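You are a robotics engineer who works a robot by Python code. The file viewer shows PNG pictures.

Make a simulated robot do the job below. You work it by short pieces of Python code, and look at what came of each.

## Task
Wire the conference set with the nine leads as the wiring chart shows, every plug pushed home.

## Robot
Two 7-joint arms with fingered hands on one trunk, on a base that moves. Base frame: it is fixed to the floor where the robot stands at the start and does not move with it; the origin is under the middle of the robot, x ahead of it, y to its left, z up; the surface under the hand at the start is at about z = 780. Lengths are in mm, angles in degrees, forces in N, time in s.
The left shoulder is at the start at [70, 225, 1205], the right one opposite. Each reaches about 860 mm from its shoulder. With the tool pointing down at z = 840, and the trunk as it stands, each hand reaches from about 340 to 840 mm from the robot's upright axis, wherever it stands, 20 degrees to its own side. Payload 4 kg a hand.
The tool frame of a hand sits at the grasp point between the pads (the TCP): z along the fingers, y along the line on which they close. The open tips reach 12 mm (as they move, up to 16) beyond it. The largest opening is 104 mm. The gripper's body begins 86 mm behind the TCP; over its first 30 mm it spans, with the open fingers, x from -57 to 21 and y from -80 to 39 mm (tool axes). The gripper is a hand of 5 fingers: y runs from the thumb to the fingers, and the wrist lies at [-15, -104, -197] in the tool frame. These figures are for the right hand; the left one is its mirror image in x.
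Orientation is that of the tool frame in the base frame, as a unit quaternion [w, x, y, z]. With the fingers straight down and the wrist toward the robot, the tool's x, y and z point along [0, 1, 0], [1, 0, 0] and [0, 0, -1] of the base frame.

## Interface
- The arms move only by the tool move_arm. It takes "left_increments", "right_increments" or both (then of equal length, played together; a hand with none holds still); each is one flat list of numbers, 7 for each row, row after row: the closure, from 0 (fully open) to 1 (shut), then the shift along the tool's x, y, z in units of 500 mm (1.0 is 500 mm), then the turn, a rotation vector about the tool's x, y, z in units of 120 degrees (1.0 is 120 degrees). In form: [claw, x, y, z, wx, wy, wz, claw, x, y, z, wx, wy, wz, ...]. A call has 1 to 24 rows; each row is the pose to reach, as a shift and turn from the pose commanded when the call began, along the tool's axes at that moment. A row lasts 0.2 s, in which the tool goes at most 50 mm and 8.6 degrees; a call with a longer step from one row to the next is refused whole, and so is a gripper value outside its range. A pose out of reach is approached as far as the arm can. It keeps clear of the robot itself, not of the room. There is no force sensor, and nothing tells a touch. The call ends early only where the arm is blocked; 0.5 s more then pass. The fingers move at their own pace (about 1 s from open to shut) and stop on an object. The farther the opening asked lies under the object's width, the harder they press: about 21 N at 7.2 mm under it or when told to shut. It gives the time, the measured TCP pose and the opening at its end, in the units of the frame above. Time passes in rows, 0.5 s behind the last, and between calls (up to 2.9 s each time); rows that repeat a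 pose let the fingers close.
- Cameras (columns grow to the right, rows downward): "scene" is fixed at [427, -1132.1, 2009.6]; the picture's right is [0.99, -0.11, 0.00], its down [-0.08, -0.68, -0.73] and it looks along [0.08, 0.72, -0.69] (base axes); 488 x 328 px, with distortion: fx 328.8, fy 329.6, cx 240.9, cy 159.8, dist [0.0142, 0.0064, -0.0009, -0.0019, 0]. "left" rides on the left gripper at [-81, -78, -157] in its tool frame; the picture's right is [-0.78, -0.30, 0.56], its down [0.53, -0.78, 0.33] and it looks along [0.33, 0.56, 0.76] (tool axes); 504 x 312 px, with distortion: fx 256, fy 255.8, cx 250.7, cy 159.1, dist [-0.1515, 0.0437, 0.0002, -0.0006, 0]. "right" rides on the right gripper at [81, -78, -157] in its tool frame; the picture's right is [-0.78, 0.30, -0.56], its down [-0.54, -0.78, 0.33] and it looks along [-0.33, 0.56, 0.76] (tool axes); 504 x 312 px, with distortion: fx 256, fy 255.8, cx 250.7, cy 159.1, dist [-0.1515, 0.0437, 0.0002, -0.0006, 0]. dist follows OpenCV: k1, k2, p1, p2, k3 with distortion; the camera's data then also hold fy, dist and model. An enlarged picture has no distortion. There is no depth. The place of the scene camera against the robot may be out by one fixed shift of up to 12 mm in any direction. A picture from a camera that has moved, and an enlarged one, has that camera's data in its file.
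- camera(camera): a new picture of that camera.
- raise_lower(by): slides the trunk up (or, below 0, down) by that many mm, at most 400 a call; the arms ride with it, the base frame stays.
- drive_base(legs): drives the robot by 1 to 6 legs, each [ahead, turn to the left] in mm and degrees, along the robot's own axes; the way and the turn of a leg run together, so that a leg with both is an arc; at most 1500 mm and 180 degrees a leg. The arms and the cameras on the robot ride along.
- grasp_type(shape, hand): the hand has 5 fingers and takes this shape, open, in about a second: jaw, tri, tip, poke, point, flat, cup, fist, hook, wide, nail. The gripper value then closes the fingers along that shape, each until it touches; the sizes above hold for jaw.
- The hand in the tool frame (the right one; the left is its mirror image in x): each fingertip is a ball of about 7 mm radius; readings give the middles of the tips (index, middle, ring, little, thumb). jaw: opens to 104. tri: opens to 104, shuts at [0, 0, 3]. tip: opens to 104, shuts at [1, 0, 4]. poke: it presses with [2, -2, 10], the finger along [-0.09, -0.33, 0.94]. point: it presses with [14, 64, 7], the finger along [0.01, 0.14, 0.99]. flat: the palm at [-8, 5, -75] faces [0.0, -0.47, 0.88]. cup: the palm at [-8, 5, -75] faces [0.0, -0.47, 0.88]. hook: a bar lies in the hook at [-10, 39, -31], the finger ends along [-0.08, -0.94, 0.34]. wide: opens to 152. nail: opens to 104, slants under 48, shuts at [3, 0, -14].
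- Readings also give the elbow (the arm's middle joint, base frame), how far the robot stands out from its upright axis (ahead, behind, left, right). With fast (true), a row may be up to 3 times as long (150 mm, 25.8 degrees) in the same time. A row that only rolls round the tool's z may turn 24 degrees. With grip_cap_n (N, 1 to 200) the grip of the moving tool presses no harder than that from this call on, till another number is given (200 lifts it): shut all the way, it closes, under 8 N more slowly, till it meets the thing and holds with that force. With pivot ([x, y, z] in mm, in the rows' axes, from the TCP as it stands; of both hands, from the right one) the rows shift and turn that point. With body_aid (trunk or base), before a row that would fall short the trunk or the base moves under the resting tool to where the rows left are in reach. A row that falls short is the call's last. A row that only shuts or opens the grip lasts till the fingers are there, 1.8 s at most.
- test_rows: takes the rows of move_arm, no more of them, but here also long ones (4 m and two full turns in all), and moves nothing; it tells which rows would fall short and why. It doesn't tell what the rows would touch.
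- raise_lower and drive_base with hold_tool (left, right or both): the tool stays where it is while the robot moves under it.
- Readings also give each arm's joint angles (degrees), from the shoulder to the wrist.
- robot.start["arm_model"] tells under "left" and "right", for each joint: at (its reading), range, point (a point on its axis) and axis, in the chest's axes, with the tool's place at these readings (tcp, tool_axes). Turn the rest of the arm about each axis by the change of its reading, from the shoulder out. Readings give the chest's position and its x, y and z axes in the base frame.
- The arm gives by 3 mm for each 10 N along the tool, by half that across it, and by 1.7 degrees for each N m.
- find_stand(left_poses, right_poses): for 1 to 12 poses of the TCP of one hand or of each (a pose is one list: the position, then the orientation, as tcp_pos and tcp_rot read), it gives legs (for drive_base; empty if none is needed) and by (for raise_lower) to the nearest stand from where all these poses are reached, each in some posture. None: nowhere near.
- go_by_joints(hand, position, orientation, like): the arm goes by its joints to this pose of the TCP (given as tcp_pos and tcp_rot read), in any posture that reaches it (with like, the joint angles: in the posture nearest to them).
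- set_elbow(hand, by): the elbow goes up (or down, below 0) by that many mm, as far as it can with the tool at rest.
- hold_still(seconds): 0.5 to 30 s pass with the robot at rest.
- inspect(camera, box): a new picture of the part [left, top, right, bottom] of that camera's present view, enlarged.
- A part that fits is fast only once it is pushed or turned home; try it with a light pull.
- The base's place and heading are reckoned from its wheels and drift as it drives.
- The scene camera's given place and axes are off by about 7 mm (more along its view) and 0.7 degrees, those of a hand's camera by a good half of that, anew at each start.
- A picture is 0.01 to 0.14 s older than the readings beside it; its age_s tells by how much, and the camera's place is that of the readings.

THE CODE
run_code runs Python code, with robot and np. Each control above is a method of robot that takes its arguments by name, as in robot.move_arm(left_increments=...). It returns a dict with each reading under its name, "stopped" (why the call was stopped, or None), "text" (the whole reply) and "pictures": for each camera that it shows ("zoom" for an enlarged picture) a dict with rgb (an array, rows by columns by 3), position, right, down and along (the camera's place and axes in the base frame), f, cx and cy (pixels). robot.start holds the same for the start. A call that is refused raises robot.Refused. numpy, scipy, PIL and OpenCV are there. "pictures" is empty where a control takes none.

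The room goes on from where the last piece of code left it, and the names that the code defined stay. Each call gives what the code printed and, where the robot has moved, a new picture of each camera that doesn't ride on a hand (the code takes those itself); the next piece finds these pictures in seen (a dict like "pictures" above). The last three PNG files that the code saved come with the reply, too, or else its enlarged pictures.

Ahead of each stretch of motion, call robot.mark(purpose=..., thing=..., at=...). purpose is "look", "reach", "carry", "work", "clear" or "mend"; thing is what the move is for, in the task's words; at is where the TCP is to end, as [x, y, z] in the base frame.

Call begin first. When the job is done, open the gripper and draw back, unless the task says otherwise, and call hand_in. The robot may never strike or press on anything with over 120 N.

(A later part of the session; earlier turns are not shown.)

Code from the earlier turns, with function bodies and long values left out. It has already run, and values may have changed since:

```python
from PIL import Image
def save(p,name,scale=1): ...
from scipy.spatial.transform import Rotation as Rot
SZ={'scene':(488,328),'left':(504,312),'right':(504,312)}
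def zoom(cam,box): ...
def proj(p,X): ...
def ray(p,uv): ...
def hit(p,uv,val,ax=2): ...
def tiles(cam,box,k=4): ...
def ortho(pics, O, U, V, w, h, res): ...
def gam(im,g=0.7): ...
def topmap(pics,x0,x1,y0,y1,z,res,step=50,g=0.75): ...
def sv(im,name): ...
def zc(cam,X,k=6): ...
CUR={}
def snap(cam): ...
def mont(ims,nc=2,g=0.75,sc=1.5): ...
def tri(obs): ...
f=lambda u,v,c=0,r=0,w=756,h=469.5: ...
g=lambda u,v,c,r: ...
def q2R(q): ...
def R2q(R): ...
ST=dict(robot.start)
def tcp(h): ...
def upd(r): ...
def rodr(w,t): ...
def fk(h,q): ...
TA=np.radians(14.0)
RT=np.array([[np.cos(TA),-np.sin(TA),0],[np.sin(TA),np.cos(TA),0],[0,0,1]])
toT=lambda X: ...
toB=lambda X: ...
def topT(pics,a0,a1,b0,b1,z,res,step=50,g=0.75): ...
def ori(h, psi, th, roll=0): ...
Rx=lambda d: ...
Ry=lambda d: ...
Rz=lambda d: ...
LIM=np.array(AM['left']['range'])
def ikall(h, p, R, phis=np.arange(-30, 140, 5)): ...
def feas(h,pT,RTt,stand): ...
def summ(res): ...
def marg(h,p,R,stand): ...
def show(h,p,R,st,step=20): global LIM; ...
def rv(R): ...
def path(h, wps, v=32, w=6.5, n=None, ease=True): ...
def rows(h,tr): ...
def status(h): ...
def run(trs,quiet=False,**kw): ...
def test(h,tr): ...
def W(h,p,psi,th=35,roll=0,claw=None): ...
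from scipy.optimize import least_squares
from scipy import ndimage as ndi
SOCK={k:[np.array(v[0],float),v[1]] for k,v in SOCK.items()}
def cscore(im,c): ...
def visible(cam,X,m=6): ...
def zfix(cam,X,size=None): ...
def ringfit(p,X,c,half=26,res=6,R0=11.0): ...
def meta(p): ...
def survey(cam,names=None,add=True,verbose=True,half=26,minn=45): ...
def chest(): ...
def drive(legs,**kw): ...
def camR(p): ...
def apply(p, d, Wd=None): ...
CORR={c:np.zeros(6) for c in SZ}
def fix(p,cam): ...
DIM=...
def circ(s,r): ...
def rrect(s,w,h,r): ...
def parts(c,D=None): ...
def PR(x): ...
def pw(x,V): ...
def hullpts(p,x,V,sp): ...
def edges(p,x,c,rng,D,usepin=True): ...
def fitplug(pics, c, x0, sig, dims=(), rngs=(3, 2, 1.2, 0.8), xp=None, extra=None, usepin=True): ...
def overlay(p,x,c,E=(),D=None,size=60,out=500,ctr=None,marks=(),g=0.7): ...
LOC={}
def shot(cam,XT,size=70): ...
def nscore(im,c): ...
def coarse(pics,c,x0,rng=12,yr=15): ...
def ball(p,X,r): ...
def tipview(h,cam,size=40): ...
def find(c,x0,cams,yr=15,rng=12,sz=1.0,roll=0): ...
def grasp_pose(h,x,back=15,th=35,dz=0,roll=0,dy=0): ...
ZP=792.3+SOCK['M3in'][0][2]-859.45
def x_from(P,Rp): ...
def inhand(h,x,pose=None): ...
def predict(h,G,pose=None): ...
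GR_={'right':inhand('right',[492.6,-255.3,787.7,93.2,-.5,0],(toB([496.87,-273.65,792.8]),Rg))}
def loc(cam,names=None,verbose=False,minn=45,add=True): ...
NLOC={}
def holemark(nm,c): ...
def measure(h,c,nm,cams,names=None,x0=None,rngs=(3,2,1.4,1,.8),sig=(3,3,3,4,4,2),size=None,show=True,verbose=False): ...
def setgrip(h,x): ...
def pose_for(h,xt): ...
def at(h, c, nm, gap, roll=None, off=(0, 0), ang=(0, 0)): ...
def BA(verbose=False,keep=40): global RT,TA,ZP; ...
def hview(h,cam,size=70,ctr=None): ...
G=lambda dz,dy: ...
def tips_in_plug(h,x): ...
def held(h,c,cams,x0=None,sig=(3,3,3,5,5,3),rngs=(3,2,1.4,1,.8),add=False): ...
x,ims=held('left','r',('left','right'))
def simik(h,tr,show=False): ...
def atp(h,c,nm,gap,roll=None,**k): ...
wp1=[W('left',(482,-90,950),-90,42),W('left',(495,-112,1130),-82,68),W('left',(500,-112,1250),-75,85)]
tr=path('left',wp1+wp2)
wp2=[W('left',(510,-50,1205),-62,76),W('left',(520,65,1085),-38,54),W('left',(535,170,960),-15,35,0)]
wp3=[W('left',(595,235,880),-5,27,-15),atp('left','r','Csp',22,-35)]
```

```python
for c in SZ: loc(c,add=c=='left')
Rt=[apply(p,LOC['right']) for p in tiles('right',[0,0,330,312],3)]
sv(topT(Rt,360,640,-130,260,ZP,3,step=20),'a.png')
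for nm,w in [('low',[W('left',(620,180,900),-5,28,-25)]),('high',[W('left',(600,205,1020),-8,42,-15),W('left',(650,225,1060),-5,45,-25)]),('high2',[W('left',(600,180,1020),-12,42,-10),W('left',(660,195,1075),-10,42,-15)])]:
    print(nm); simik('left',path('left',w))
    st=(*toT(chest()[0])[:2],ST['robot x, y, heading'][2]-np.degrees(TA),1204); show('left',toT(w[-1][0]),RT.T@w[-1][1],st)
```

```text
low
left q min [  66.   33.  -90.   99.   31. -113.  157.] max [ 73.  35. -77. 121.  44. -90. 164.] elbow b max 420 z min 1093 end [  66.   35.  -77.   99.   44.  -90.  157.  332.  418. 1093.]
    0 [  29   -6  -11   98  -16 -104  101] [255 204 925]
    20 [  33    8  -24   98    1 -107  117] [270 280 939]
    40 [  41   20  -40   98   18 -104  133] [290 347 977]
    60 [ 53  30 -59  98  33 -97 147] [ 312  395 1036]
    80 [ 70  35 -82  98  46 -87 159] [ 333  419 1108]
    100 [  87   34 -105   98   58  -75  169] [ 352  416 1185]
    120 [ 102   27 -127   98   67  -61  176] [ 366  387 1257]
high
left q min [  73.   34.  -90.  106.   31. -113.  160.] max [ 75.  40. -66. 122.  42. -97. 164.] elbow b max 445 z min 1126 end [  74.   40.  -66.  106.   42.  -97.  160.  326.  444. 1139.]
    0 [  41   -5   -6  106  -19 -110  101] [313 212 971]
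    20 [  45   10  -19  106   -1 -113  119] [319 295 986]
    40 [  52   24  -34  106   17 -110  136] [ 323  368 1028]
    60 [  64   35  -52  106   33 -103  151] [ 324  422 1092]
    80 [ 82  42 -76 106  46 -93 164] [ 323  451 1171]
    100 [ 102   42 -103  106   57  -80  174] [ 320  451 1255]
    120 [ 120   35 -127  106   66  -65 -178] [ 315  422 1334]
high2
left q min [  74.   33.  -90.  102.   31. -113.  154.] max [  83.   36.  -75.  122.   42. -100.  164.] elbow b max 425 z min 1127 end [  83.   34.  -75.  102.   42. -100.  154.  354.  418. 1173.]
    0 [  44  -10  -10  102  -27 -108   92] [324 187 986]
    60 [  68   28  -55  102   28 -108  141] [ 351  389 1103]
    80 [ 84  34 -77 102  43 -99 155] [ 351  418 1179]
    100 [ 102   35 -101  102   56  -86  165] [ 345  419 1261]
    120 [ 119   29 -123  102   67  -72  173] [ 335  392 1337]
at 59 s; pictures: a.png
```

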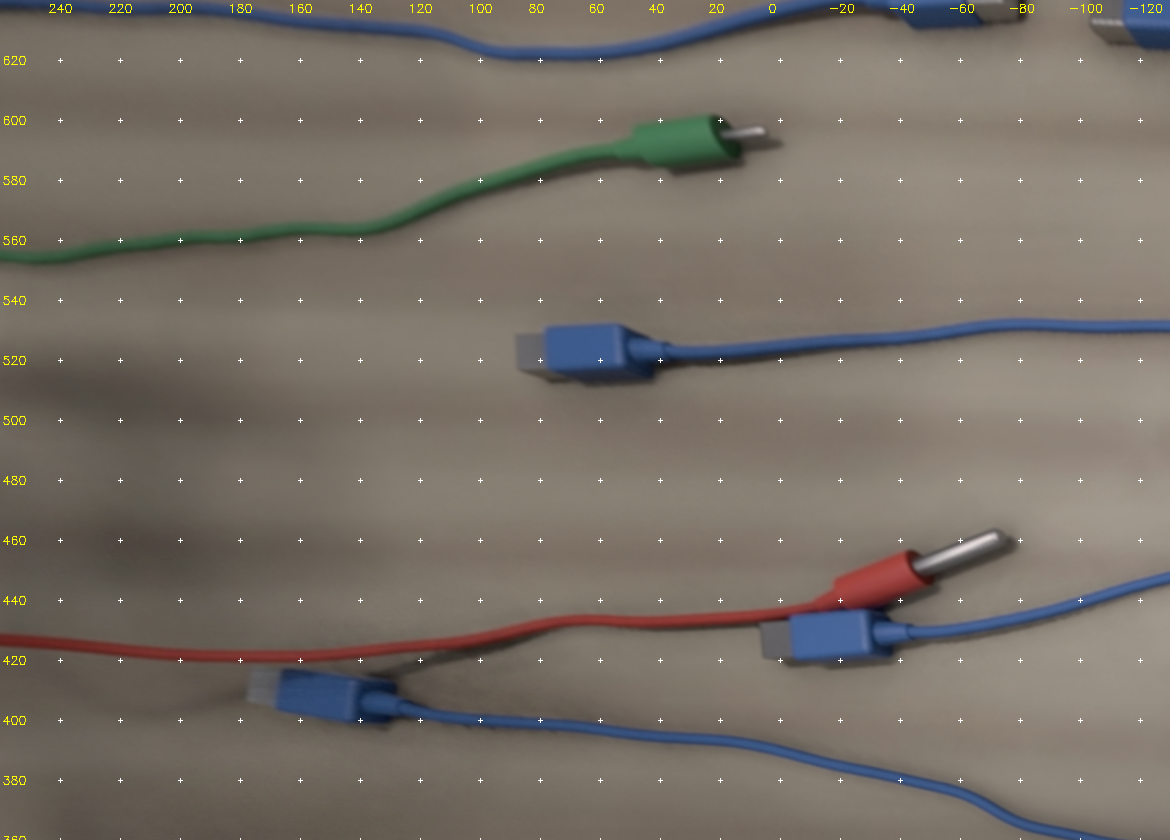

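```python
tr=path('left',[W('left',(610,150,900),-10,27,-22)]); simik('left',tr)
r=run({'left':tr})
r=upd(robot.set_elbow(hand='left',by=float(945-ST['left_elbow'][2]))); status('left')
tr=path('left',[atp('left','r','Csp',20,-32)],v=22); o=simik('left',tr)
if o[:,8].max()<380:
    r=run({'left':tr}); x=measure('left','r','Csp',('left','scene','right'),verbose=True); print(tips_in_plug('left',x))
```

```text
left q min [  68.   31.  -90.  100.   31. -112.  156.] max [ 73.  33. -81. 121.  44. -91. 164.] elbow b max 411 z min 1098 end [  68.   31.  -81.  100.   44.  -91.  156.  345.  402. 1098.]
left t=61.1 T=[609.6  149.77 900.5 ] meas-cmd(T)=[-0.4  -0.23  0.5 ] rot(T)=[-0.02 -0.01  0.23] w=7.3 q=[ 66  31 -78 100  42 -92 155] elbowT=[ 340.  402. 1095.]
left t=62.8 T=[609.31 150.26 900.7 ] meas-cmd(T)=[-0.69  0.26  0.7 ] rot(T)=[-0.07  0.06 -0.03] w=5.0 q=[  35   11  -33  100    5 -108  120] elbowT=[279. 294. 948.]
left q min [  34.   11.  -33.   83.    5. -107.  120.] max [ 35.  15. -22.  99.  13. -95. 121.] elbow b max 322 z min 947 end [ 35.  15. -22.  83.  13. -95. 120. 279. 322. 953.]
left t=64.9 T=[658.17 249.68 842.2 ] meas-cmd(T)=[0.25 1.73 0.91] rot(T)=[-0.08  0.08 -0.17] w=5.3 q=[ 36  16 -23  82  14 -94 121] elbowT=[282. 327. 957.]
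left loc on ['Csp', 'Cpw', 'Sc'] [ 0.62 -0.89 -0.19  0.11 -0.02  0.02] res px 0.08
scene loc on ['Sp', 'Csp', 'Cpw', 'Crec', 'Sc', 'Sr', 'Rpw', 'Rin'] [-0.02 -0.01  0.01 -0.   -0.    0.  ] res px 0.39
right loc on ['Cpw', 'Crec', 'Cmics'] [ 0.22  0.53  0.12 -0.12  0.02  0.03] res px 0.12
plug [671.56 254.8  853.39   2.02   5.43 -32.  ] +- [0.09 0.03 0.09 0.13 0.36 0.01] edges [52, 69, 23, 50, 30, 18] rings [3, 8, 3]
  tip-socket [-17.28   1.47   2.24] face-socket [-46.92   0.42  -0.58] moved in hand [ 2.88  0.42 -0.58  2.02  5.43 -0.  ]
[[-15.41   9.81   3.52]
 [-15.5  -11.65   4.2 ]]
at 65 s; pictures: scene, a.png
```

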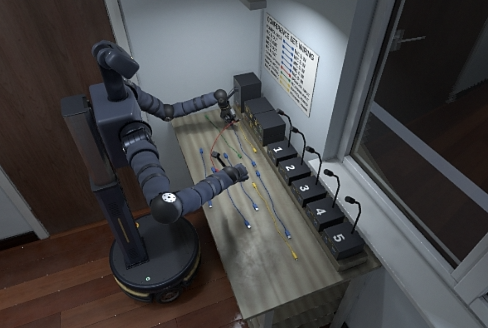

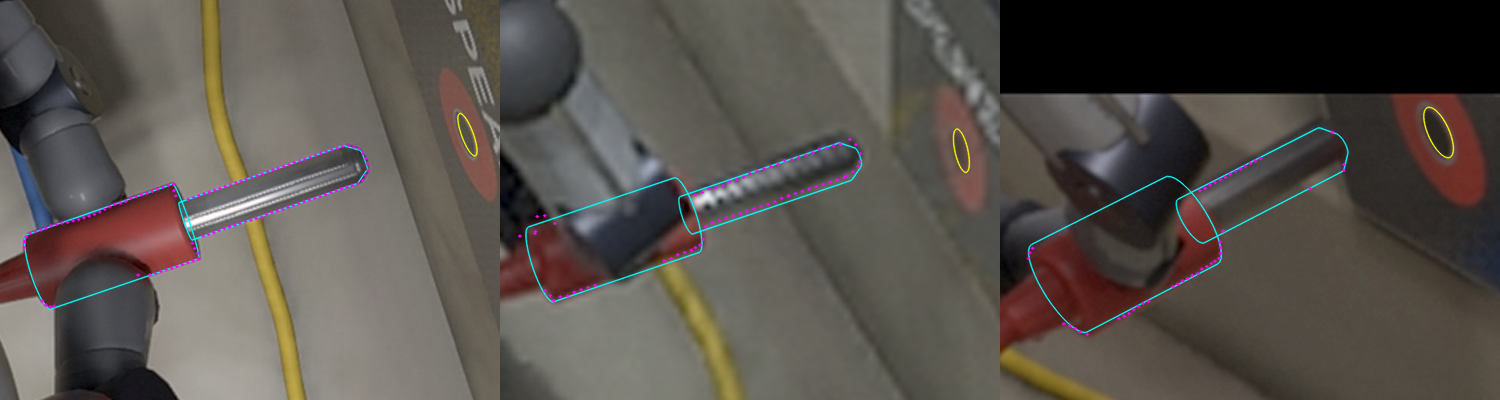

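```python
x=measure('left','r','Csp',('left','scene','right'),x0=x+[0,0,0.5,0,3,0],sig=(3,3,3,5,8,2),rngs=(2,1.4,1.4,1,.8,.8)); print(tips_in_plug('left',x)); print(ST['left_fingertips'])
a_=np.asarray(Image.open('a.png'))
sv(np.vstack([a_,mont([hview('left',c,45) for c in('left','scene','right')],3,1,1)]),'a.png')
```

```text
plug [671.57 254.85 853.82   2.32   7.61 -32.  ] +- [0.09 0.03 0.05 0.12 0.17 0.01] edges [49, 69, 24, 50, 43, 53] rings [3, 7, 3]
  tip-socket [-17.41   1.66   3.79] face-socket [-46.92   0.46  -0.15] moved in hand [ 0.    0.04 -0.07  0.3  -0.82 -0.  ]
[[-15.49   9.75   3.67]
 [-15.22 -11.7    4.36]]
[[-4.5, 8.6, -13.6], [8.6, -1.7, -59.6], [25.3, -3.6, -65.4], [36.8, -4.4, -71.7], [-3.3, -12.8, -14.8]]
at 65 s; pictures: a.png
```

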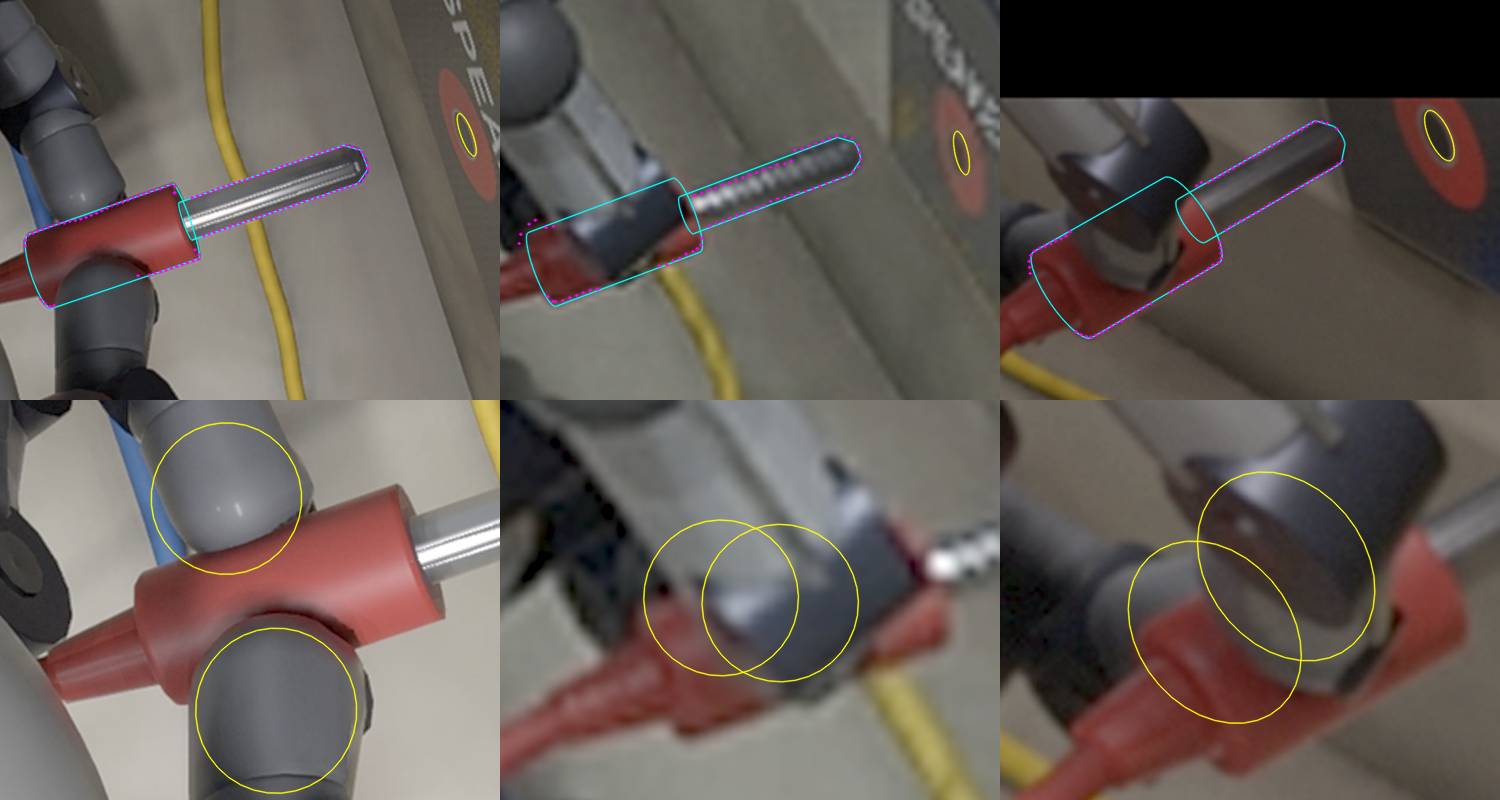

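```python
setgrip('left',x)
r=run({'left':path('left',[atp('left','r','Csp',2.5,-32)],v=7,w=2.5)})
x=measure('left','r','Csp',('left','scene','right'),rngs=(2,1.4,1,.8)); print(tips_in_plug('left',x))
```

```text
left t=66.6 T=[671.46 249.24 843.5 ] meas-cmd(T)=[0.72 1.2  0.11] rot(T)=[ 0.17 -0.03  0.23] w=5.4 q=[ 43  14 -24  71  17 -98 116] elbowT=[311. 318. 983.]
plug [685.06 252.83 853.55   0.27  -2.24 -32.  ] +- [0.12 0.06 0.06 0.26 0.22 0.01] edges [35, 31, 26, 47, 49, 40] rings [0, 7, 3]
  tip-socket [-3.65 -1.42 -1.59] face-socket [-33.43  -1.56  -0.42] moved in hand [-1.13 -1.56 -0.42  0.27 -2.24  0.  ]
[[-14.28  10.38   3.44]
 [-12.7   -9.97   4.58]]
at 67 s; pictures: scene, a.png
```

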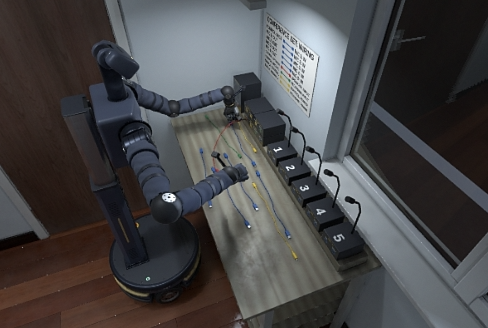

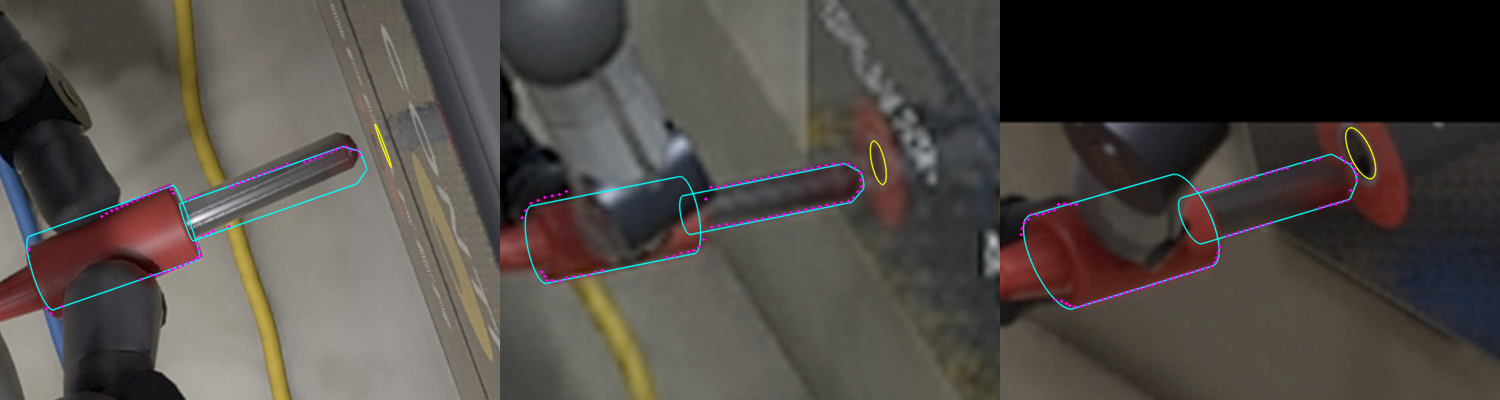

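```python
x=measure('left','r','Csp',('left','scene','right'),x0=x+[0,0.5,0,3,0,0],sig=(3,3,3,8,8,2),rngs=(2.5,1.45,1.45,1.4,1,.8)); print(tips_in_plug('left',x))
sv(mont([CUR['right'],CUR['left'],zoom('scene',[185,95,285,195]),zfix('right',toB([460,-20,786]),120)],2,0.6,1.5),'b.png')
```

```text
plug [684.87 253.06 853.35   4.73  -4.62 -32.  ] +- [0.07 0.03 0.05 0.12 0.17 0.01] edges [53, 69, 26, 46, 49, 44] rings [0, 7, 3]
  tip-socket [-4.02  1.13 -3.03] face-socket [-33.62  -1.32  -0.63] moved in hand [-0.19 -0.26 -0.2   1.46 -2.38 -0.  ]
[[-13.14  11.25   3.62]
 [-13.34  -9.17   4.66]]
at 67 s; pictures: a.png, b.png
```

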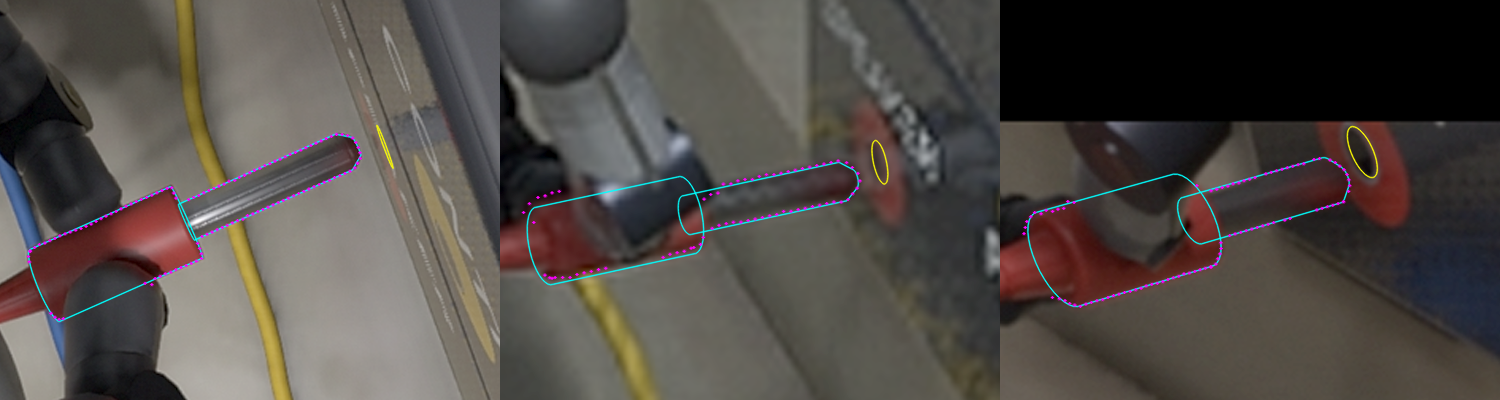

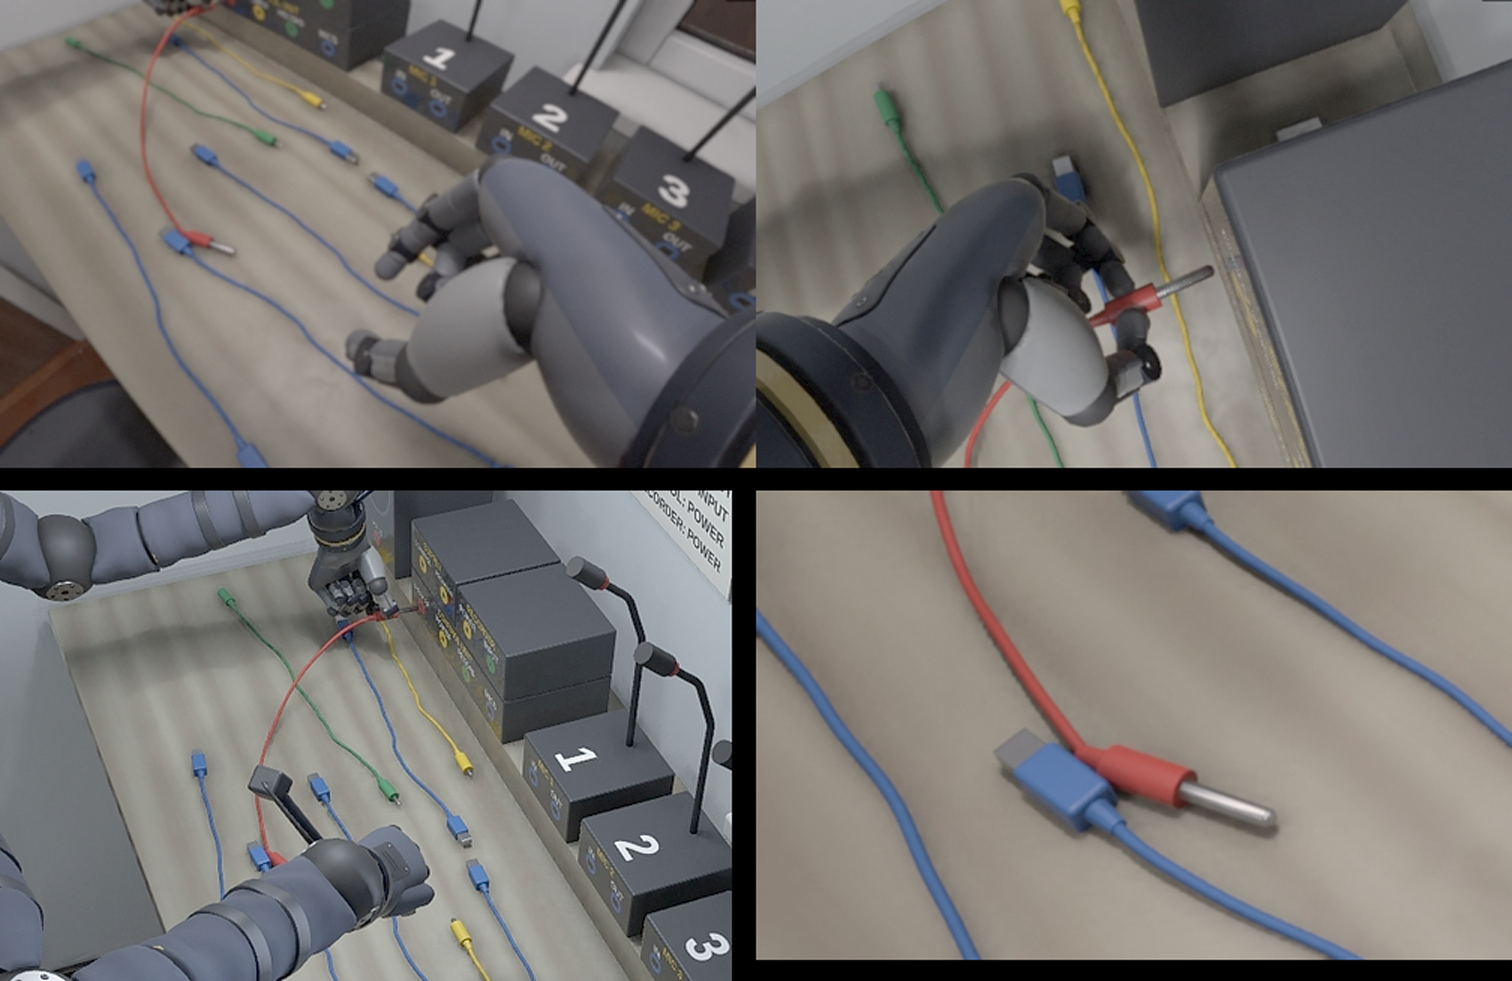

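```python
print(ST['left_fingertips'])
setgrip('left',x)
r=run({'left':path('left',[atp('left','r','Csp',1.5,-32)],v=3,w=1.6,ease=False)}); print(ST['left_fingertips'])
x=measure('left','r','Csp',('left','scene','right'),sig=(3,3,3,8,8,2),rngs=(2.5,1.45,1.45,1.4,1,.8)); print(tips_in_plug('left',x))
```

```text
[[-4.2, 7.9, -13.6], [8.6, -1.7, -59.6], [25.3, -3.6, -65.4], [36.8, -4.4, -71.7], [-4.9, -12.5, -14.7]]
left t=68.0 T=[674.47 252.61 842.  ] meas-cmd(T)=[ 0.93  2.07 -0.88] rot(T)=[-0.24  0.08  0.07] w=5.4 q=[ 40  16 -23  75  18 -93 112] elbowT=[299. 326. 973.]
[[-4.2, 7.9, -13.6], [8.6, -1.7, -59.6], [25.3, -3.6, -65.4], [36.8, -4.4, -71.7], [-4.9, -12.5, -14.7]]
plug [687.39 255.83 853.73   0.07  -0.06 -32.  ] +- [0.08 0.03 0.05 0.12 0.18 0.01] edges [52, 69, 26, 49, 53, 42] rings [0, 7, 3]
  tip-socket [-1.3   1.48 -0.28] face-socket [-31.1    1.44  -0.25] moved in hand [ 0.2   1.44 -0.25  0.07 -0.06 -0.  ]
[[-13.14  11.36   2.61]
 [-13.41  -9.05   3.79]]
at 68 s; pictures: scene, a.png
```

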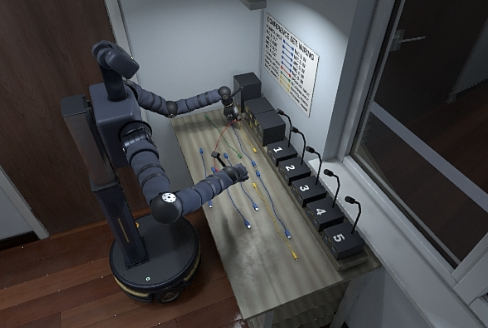

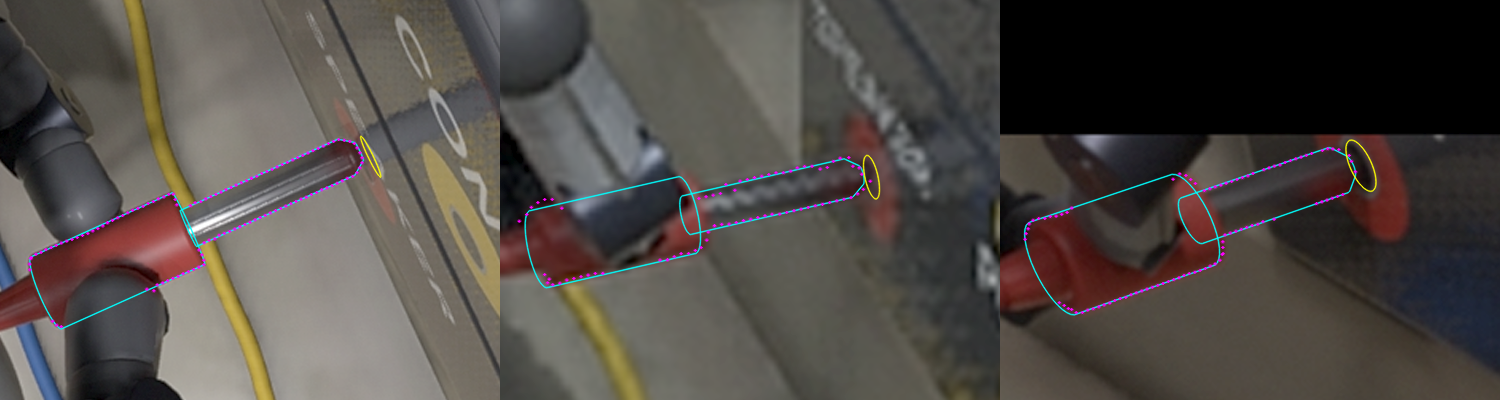

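```python
RA,RB=10.95,10.25
_r=np.radians(np.arange(0,360,6))
def ringpts(nm): return toB(SOCK[nm][0]+np.stack([0*_r,RA*np.cos(_r),RB*np.sin(_r)],1))
def ringedges(p,raw,nm,rng,mask=None):
    c=SOCK[nm][1]; X=ringpts(nm); uv=proj(p,X); T=np.roll(uv,-1,0)-np.roll(uv,1,0); N=np.stack([T[:,1],-T[:,0]],1); N/=np.linalg.norm(N,axis=1)[:,None]+1e-9
    ctr=uv.mean(0); N*=np.sign(((uv-ctr)*N).sum(1))[:,None]; sc=p['f']/((X[0]-p['position'])@p['along'])
    if '_r'+c not in raw: raw['_r'+c]=ndi.gaussian_filter(cscore(raw['rgb'],c),0.8)
    s=raw['_r'+c]; r_=max(2.5,rng*sc); t=np.arange(-r_,r_+.01,0.25); S=uv[:,None]+t[None,:,None]*N[:,None]
    v=ndi.map_coordinates(s,[S[...,1],S[...,0]],order=3,mode='nearest'); gr=-np.gradient(v,axis=1)*4; m=gr.argmax(1); Hh,Ww=s.shape
    ok=(m>0)&(m<len(t)-1)&(gr.max(1)>1.5)&(uv[:,0]>5)&(uv[:,0]<Ww-5)&(uv[:,1]>5)&(uv[:,1]<Hh-5)
    if ok.sum()>5: ok&=gr.max(1)>0.4*np.percentile(gr.max(1)[ok],75)
    return X[ok],N[ok],(uv+t[m][:,None]*N)[ok]
USED=set()
def loc2(cam,names,verbose=False,sgs=1.0):
    snap(cam); d0=CORR[cam]; raws={}
    for nm in names:
        X=toB(SOCK[nm][0]); 
        if visible(cam,X,3) and (toT(fix(CUR[cam],cam)['position'])[0]<SOCK[nm][0][0]-0.05*np.linalg.norm(X-CUR[cam]['position'])): raws[nm]=zfix(cam,X,40)
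    d=np.zeros(6); sg=np.array([.9,.9,.9,.13,.13,.13])*(0.3 if cam=='scene' else 1)*sgs; good=[]
    for rng in (2.5,1.5,1.0,.7):
        E={nm:ringedges(apply(r_,d0+d),r_,nm,rng) for nm,r_ in raws.items()}; E={k:e for k,e in E.items() if len(e[0])>=16}
        if not E: break
        def rs(d,nm): 
            X,N,uv=E[nm]; return ((proj(apply(raws[nm],d0+d),X)-uv)*N).sum(1)
        def res(d):
            r=np.concatenate([rs(d,nm) for nm in E])/(0.8*rng/0.7); return np.r_[np.sign(r)*np.sqrt(np.log1p(r*r))*0.5,d/sg]
        d=least_squares(res,d,max_nfev=20).x
        good=[(nm,int((np.abs(rs(d,nm))<1.3).sum())) for nm in E]
    NLOC[cam]=sum(n>=20 for _,n in good)
    if NLOC[cam]==0: d=np.zeros(6)
    LOC[cam]=d0+d
    if verbose: print(cam,'loc2',good,d)
    return raws
def measure(h,c,nm,cams,names=None,x0=None,rngs=(2.5,1.45,1.45,1.4,1,.8),sig=(3,3,3,8,8,3),size=None,show=True,verbose=False,clip=True):
    if names is None: names=sorted(SOCK,key=lambda n:np.linalg.norm(SOCK[n][0]-SOCK[nm][0]))[:7]
    for cam in cams: loc2(cam,names,verbose=verbose)
    x0=predict(h,GR_[h]) if x0 is None else x0; sig=list(sig)
    if c!='b': sig[5]=.01
    pics=[shot(cam,x0[:3]+[DIM[c]['Lp']/2-8,0,0],75 if c=='r' else 55) for cam in cams]
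    x,sd,D,E=fitplug(pics,c,x0,sig,rngs=rngs)
    S=SOCK[nm][0]; tip=toT(pw(x,np.array([[DIM[c]['Lp'],0,0]]))[0])
    print('plug',x,'+-',sd,'edges',[len(e['I']) for p,e in E],'rings',[NLOC[k] for k in cams]); print('  tip-socket',tip-S,'face-socket',x[:3]-S,'moved',x-x0); print('  tips in plug',tips_in_plug(h,x).ravel())
    ims=[overlay(p,x,c,E,size=size or (80 if c=='r' else 60),marks=[holemark(nm,c),ringpts(nm)],ctr=x[:3]+[DIM[c]['Lp']/2-4,0,0]) for p in pics]
    if show: sv(mont(ims,3,1,1),'a.png')
    return x
_edges=edges
def edges(p,x,c,rng,D,usepin=True):
    out=_edges(p,x,c,rng,D,usepin); ps=parts(c,D); A=SOCK['Cmics'][0][0]
    for e in out:
        V=ps[e['k']]; X=toT(pw(x,V[e['I']]*(1-e['T'])+V[e['J']]*e['T'])) if len(e['I']) else np.zeros((0,3)); ok=X[:,0]<A-0.5
        for k in('I','J','T','N','uv'): e[k]=e[k][ok]
    return out
x=measure('left','r','Csp',('left','scene','right'),x0=x,verbose=True)
```

```text
left loc2 [('Csp', 53), ('Sc', 60), ('Cpw', 59)] [ 0.8  -0.51 -0.75  0.03  0.02 -0.08]
scene loc2 [('Csp', 53), ('Sc', 60), ('Cpw', 60), ('Sr', 60), ('Crec', 60), ('Rpw', 60), ('Sp', 60)] [-0.02  0.01  0.   -0.   -0.    0.01]
right loc2 [('Cpw', 60), ('Crec', 60)] [-0.06  0.45  0.48 -0.11  0.04  0.04]
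plug [688.33 255.92 853.73   0.06  -0.09 -32.  ] +- [0.08 0.03 0.05 0.12 0.18 0.01] edges [53, 65, 28, 46, 52, 40] rings [3, 7, 2]
  tip-socket [-0.36  1.57 -0.29] face-socket [-30.16   1.54  -0.25] moved [ 0.94  0.1   0.   -0.01 -0.03 -0.  ]
  tips in plug [-14.08  11.28   2.55 -14.36  -9.13   3.73]
at 68 s; pictures: a.png
```

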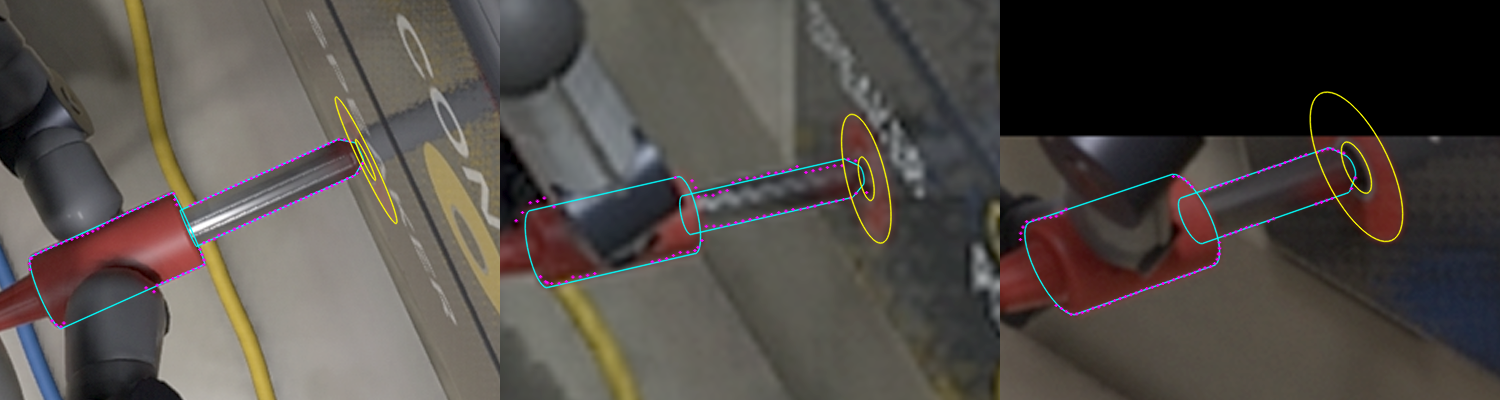

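```python
setgrip('left',x)
robot.mark(purpose='work',thing='red plug into CONTROL: SPEAKER',at=[float(v) for v in at('left','r','Csp',-30,-32)[0]])
r=run({'left':[atp('left','r','Csp',gp,-32) for gp in (0.6,0.3,-1,-2.5)]})
x=measure('left','r','Csp',('left','scene','right'))
```

```text
left t=69.1 T=[676.48 249.53 842.2 ] meas-cmd(T)=[ 0.07  0.52 -0.91] rot(T)=[-0.36  0.21  0.21] w=5.4 q=[ 41  15 -23  74  18 -93 112] elbowT=[301. 324. 974.]
plug [690.94 253.79 853.47   0.47   0.36 -32.  ] +- [0.09 0.03 0.05 0.13 0.2  0.01] edges [51, 58, 27, 40, 51, 32] rings [3, 7, 2]
  tip-socket [ 2.26 -0.35 -0.31] face-socket [-27.54  -0.6   -0.5 ] moved [-0.24 -0.6  -0.5   0.47  0.36  0.  ]
  tips in plug [-14.65  10.3    2.57 -14.92 -10.11   3.8 ]
at 69 s; pictures: scene, a.png
```

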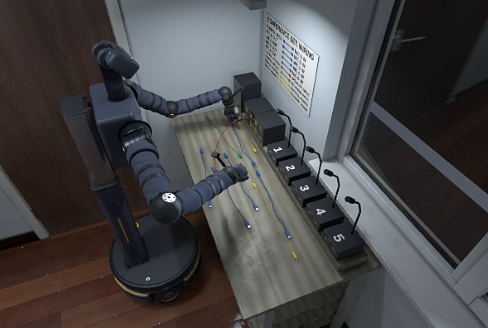

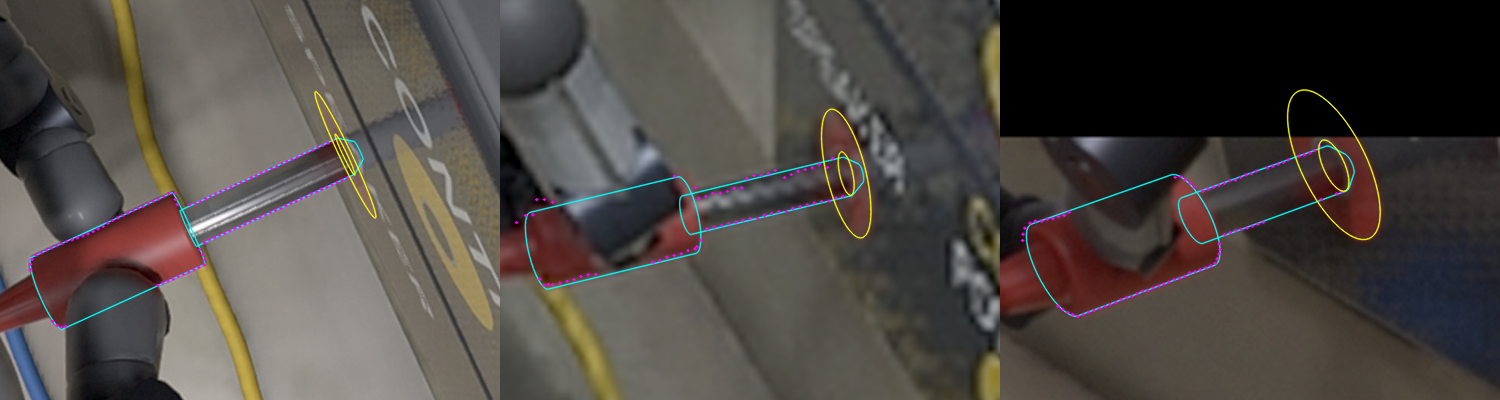

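```python
setgrip('left',x)
r=run({'left':[atp('left','r','Csp',gp,-32) for gp in (-3.5,-5,-7)]})
x=measure('left','r','Csp',('left','scene','right'))
```

```text
left t=70.2 T=[681.65 250.82 843.  ] meas-cmd(T)=[ 0.6   1.09 -0.7 ] rot(T)=[-0.03  0.18  0.27] w=5.4 q=[ 42  15 -24  72  18 -93 111] elbowT=[305. 322. 980.]
plug [695.8  254.85 854.4   -0.98  -0.95 -32.  ] +- [0.09 0.03 0.06 0.15 0.22 0.01] edges [52, 47, 27, 32, 52, 24] rings [3, 7, 2]
  tip-socket [ 7.1  -0.04 -0.07] face-socket [-22.69   0.47   0.43] moved [ 0.11  0.47  0.43 -0.98 -0.95  0.  ]
  tips in plug [-14.51  11.65   1.47 -14.53 -10.07   3.26]
at 70 s; pictures: scene, a.png
```

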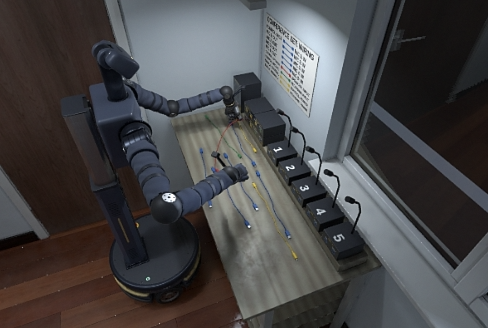

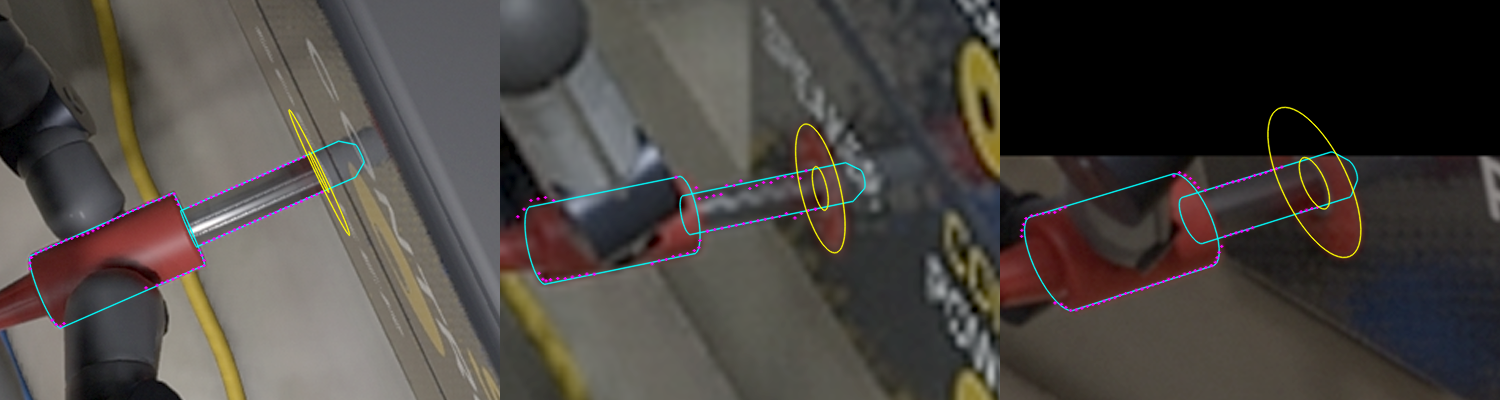

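```python
r=run({'left':[atp('left','r','Csp',gp,-32,off=(-.35,-.35)) for gp in (-9,-12,-15,-18,-21,-24)]})
x=measure('left','r','Csp',('left','scene','right'))
```

```text
left t=71.8 T=[695.16 249.2  842.9 ] meas-cmd(T)=[-2.89 -0.19 -0.45] rot(T)=[-0.12  0.3   0.22] w=5.3 q=[ 45  14 -25  67  19 -91 111] elbowT=[320. 319. 992.]
plug [708.87 254.18 854.28  -0.61   0.04 -32.  ] +- [0.48 0.07 0.12 0.35 0.45 0.01] edges [37, 7, 18, 10, 29, 4] rings [0, 6, 2]
  tip-socket [20.18 -0.52  0.33] face-socket [-9.61 -0.2   0.31] moved [-3.81  0.15  0.66 -0.61  0.04 -0.  ]
  tips in plug [-14.06  10.8    1.23 -16.21 -11.67   1.87]
at 72 s; pictures: scene, a.png
```

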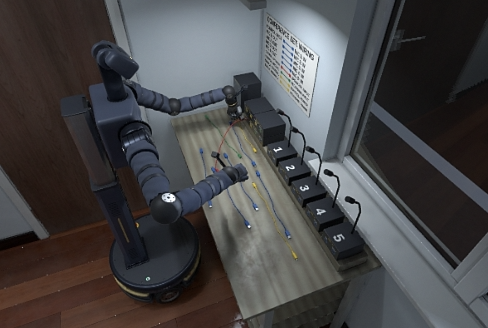

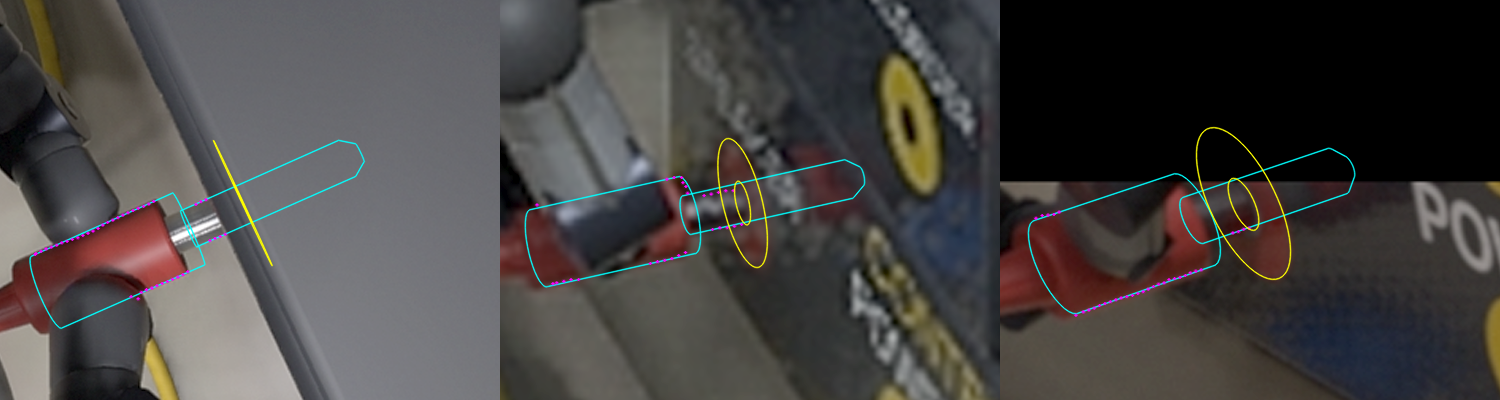

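```python
print(ST['left_fingertips'])
x=measure('left','r','Csp',('left','scene','right'),x0=x-[2.5,0,0,0,0,0],show=False)
r=run({'left':[atp('left','r','Csp',gp,-32,off=(-.35,-.35)) for gp in (-26,-28)]}); print(ST['left_fingertips'])
x=measure('left','r','Csp',('left','scene','right'),x0=x+[2,0,0,0,0,0],rngs=(3,2.5,1.45,1.4,1,.8))
```

```text
[[-3.8, 9.2, -13.0], [8.6, -1.7, -59.6], [25.3, -3.6, -65.4], [36.8, -4.4, -71.7], [-2.4, -13.3, -14.3]]
plug [705.81 254.22 854.27  -0.71  -0.35 -32.  ] +- [0.1  0.05 0.09 0.25 0.35 0.01] edges [52, 16, 24, 16, 44, 9] rings [0, 6, 2]
  tip-socket [17.12 -0.53  0.12] face-socket [-12.68  -0.16   0.3 ] moved [-0.56  0.05 -0.01 -0.1  -0.39 -0.  ]
  tips in plug [-10.98  10.81   1.16 -13.18 -11.65   1.79]
left t=72.4 T=[696.59 250.8  841.7 ] meas-cmd(T)=[-5.46  1.41 -1.65] rot(T)=[-0.03  0.32  0.35] w=5.4 q=[ 46  14 -25  66  19 -90 111] elbowT=[322. 319. 993.]
[[-3.8, 8.6, -14.8], [8.6, -1.7, -59.6], [25.3, -3.6, -65.4], [36.8, -4.4, -71.7], [-1.2, -12.3, -15.3]]
plug [707.65 254.27 854.09  -0.65  -0.22 -32.  ] +- [0.09 0.06 0.1  0.28 0.4  0.01] edges [51, 8, 24, 14, 47, 7] rings [0, 6, 2]
  tip-socket [18.96 -0.45 -0.  ] face-socket [-10.83  -0.11   0.11] moved [-0.16  0.05 -0.19  0.05  0.12 -0.  ]
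  tips in plug [-12.03  12.03   2.85 -15.02  -8.82   2.32]
at 72 s; pictures: scene, a.png
```

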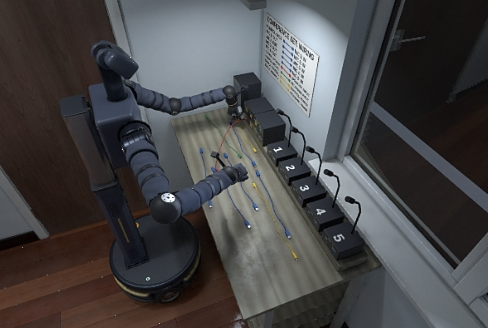

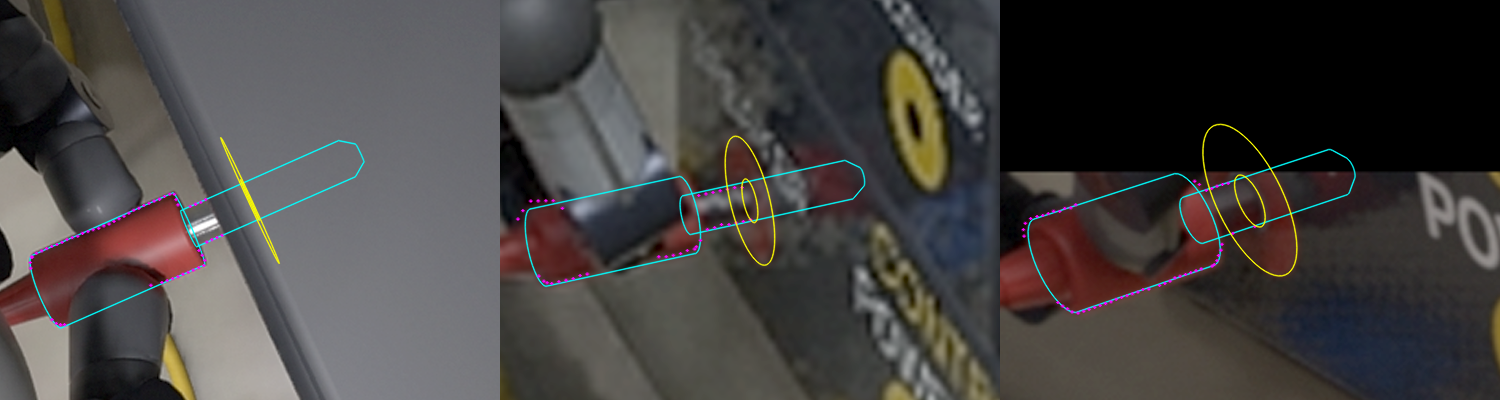

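```python
r=run({'left':[atp('left','r','Csp',gp,-32,off=(-.35,-.35)) for gp in (-30,-32,-32)]}); print(ST['left_fingertips'])
def depthfit(h,c,nm,cams,lo=0,hi=None,roll=0,show=True):
    # scan along the socket axis for the body's front face, then refine
    names=sorted(SOCK,key=lambda n:np.linalg.norm(SOCK[n][0]-SOCK[nm][0]))[:7]
    for cam in cams: loc2(cam,names)
    S=SOCK[nm][0]; pics=[shot(cam,S-[14,0,0],70) for cam in cams]; best=[]
    for gap in np.arange(lo,(hi if hi is not None else DIM[c]['Lp'])+.1,1.0):
        x=np.array([S[0]-gap,S[1],S[2],0,0,roll]); n=0
        for p in pics:
            e=edges(p,x,c,0.9,DIM[c],False)[0]; n+=len(e['I'])
        best.append((n,gap))
    gap=max(best)[1]; x0=np.array([S[0]-gap,S[1],S[2],0,0,roll])
    x,sd,D,E=fitplug(pics,c,x0,[3,.7,.7,2,2,.01 if c!='b' else 2],rngs=(1.6,1.2,.8))
    print(nm,'gap face-panel %.2f +- %.2f'%(S[0]-x[0],sd[0]),'lat',x[1:3]-S[1:],'ang',x[3:],[len(e['I']) for p,e in E])
    ims=[overlay(p,x,c,E,size=60,marks=[ringpts(nm)],ctr=x[:3]-[8,0,0]) for p in pics]
    if show: sv(mont(ims,3,1,1),'a.png')
    return x,ims
x,_=depthfit('left','r','Csp',('left','scene','right'),0,14)
```

```text
left t=73.1 T=[701.37 250.53 843.5 ] meas-cmd(T)=[-4.68  1.15  0.15] rot(T)=[-0.03  0.32  0.35] w=5.4 q=[ 46  14 -25  64  19 -90 111] elbowT=[320. 316. 998.]
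[[-3.7, 9.1, -12.6], [8.6, -1.7, -59.6], [25.3, -3.6, -65.4], [36.8, -4.4, -71.7], [-0.9, -12.4, -16.2]]
Csp gap face-panel 6.93 +- 0.14 lat [-0.39  0.3 ] ang [-0.66  0.13  0.  ] [31, 0, 24, 6, 41, 1]
at 73 s; pictures: scene, a.png
```

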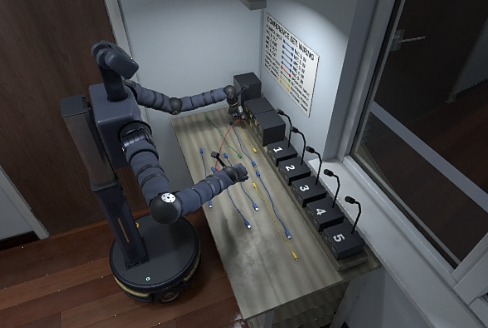

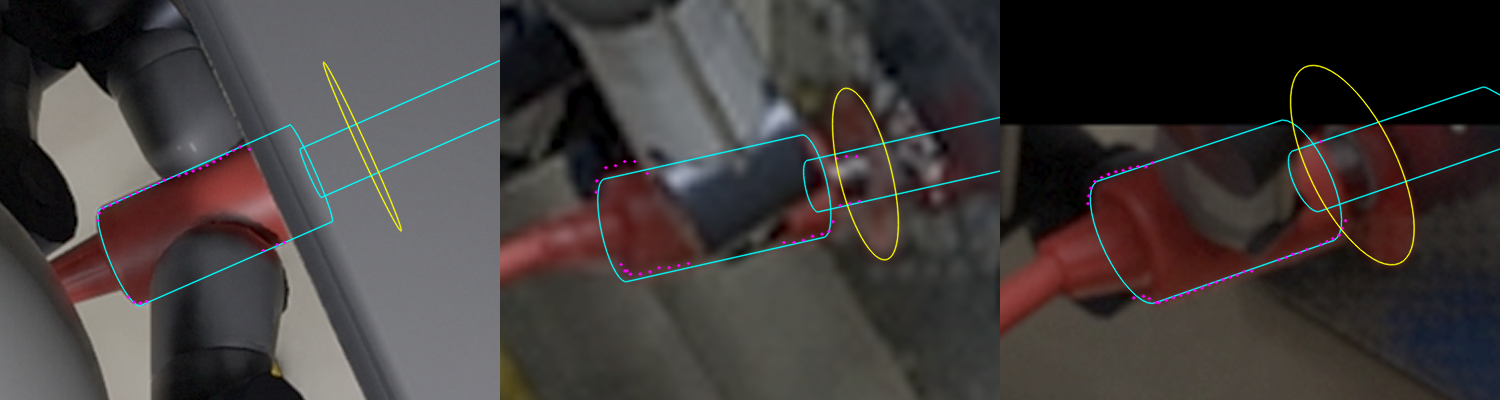

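```python
r=run({'left':[atp('left','r','Csp',gp,-32,off=(-.35,-.35)) for gp in (-34.5,-37,-39.5,-41.5,-41.5)]}); print(ST['left_fingertips'])
x,_=depthfit('left','r','Csp',('left','scene','right'),0,8)
```

```text
left t=74.5 T=[708.45 250.41 843.3 ] meas-cmd(T)=[-7.1   1.03 -0.05] rot(T)=[-0.03  0.32  0.35] w=5.5 q=[ 48  13 -26  61  18 -88 110] elbowT=[ 332.  314. 1002.]
[[-3.7, 9.1, -12.6], [8.6, -1.7, -59.6], [25.3, -3.6, -65.4], [36.8, -4.4, -71.7], [0.5, -11.7, -16.1]]
Csp gap face-panel 1.18 +- 0.24 lat [ 0.32 -0.02] ang [-0.73  0.05  0.  ] [6, 0, 26, 0, 42, 0]
at 75 s; pictures: scene, a.png
```

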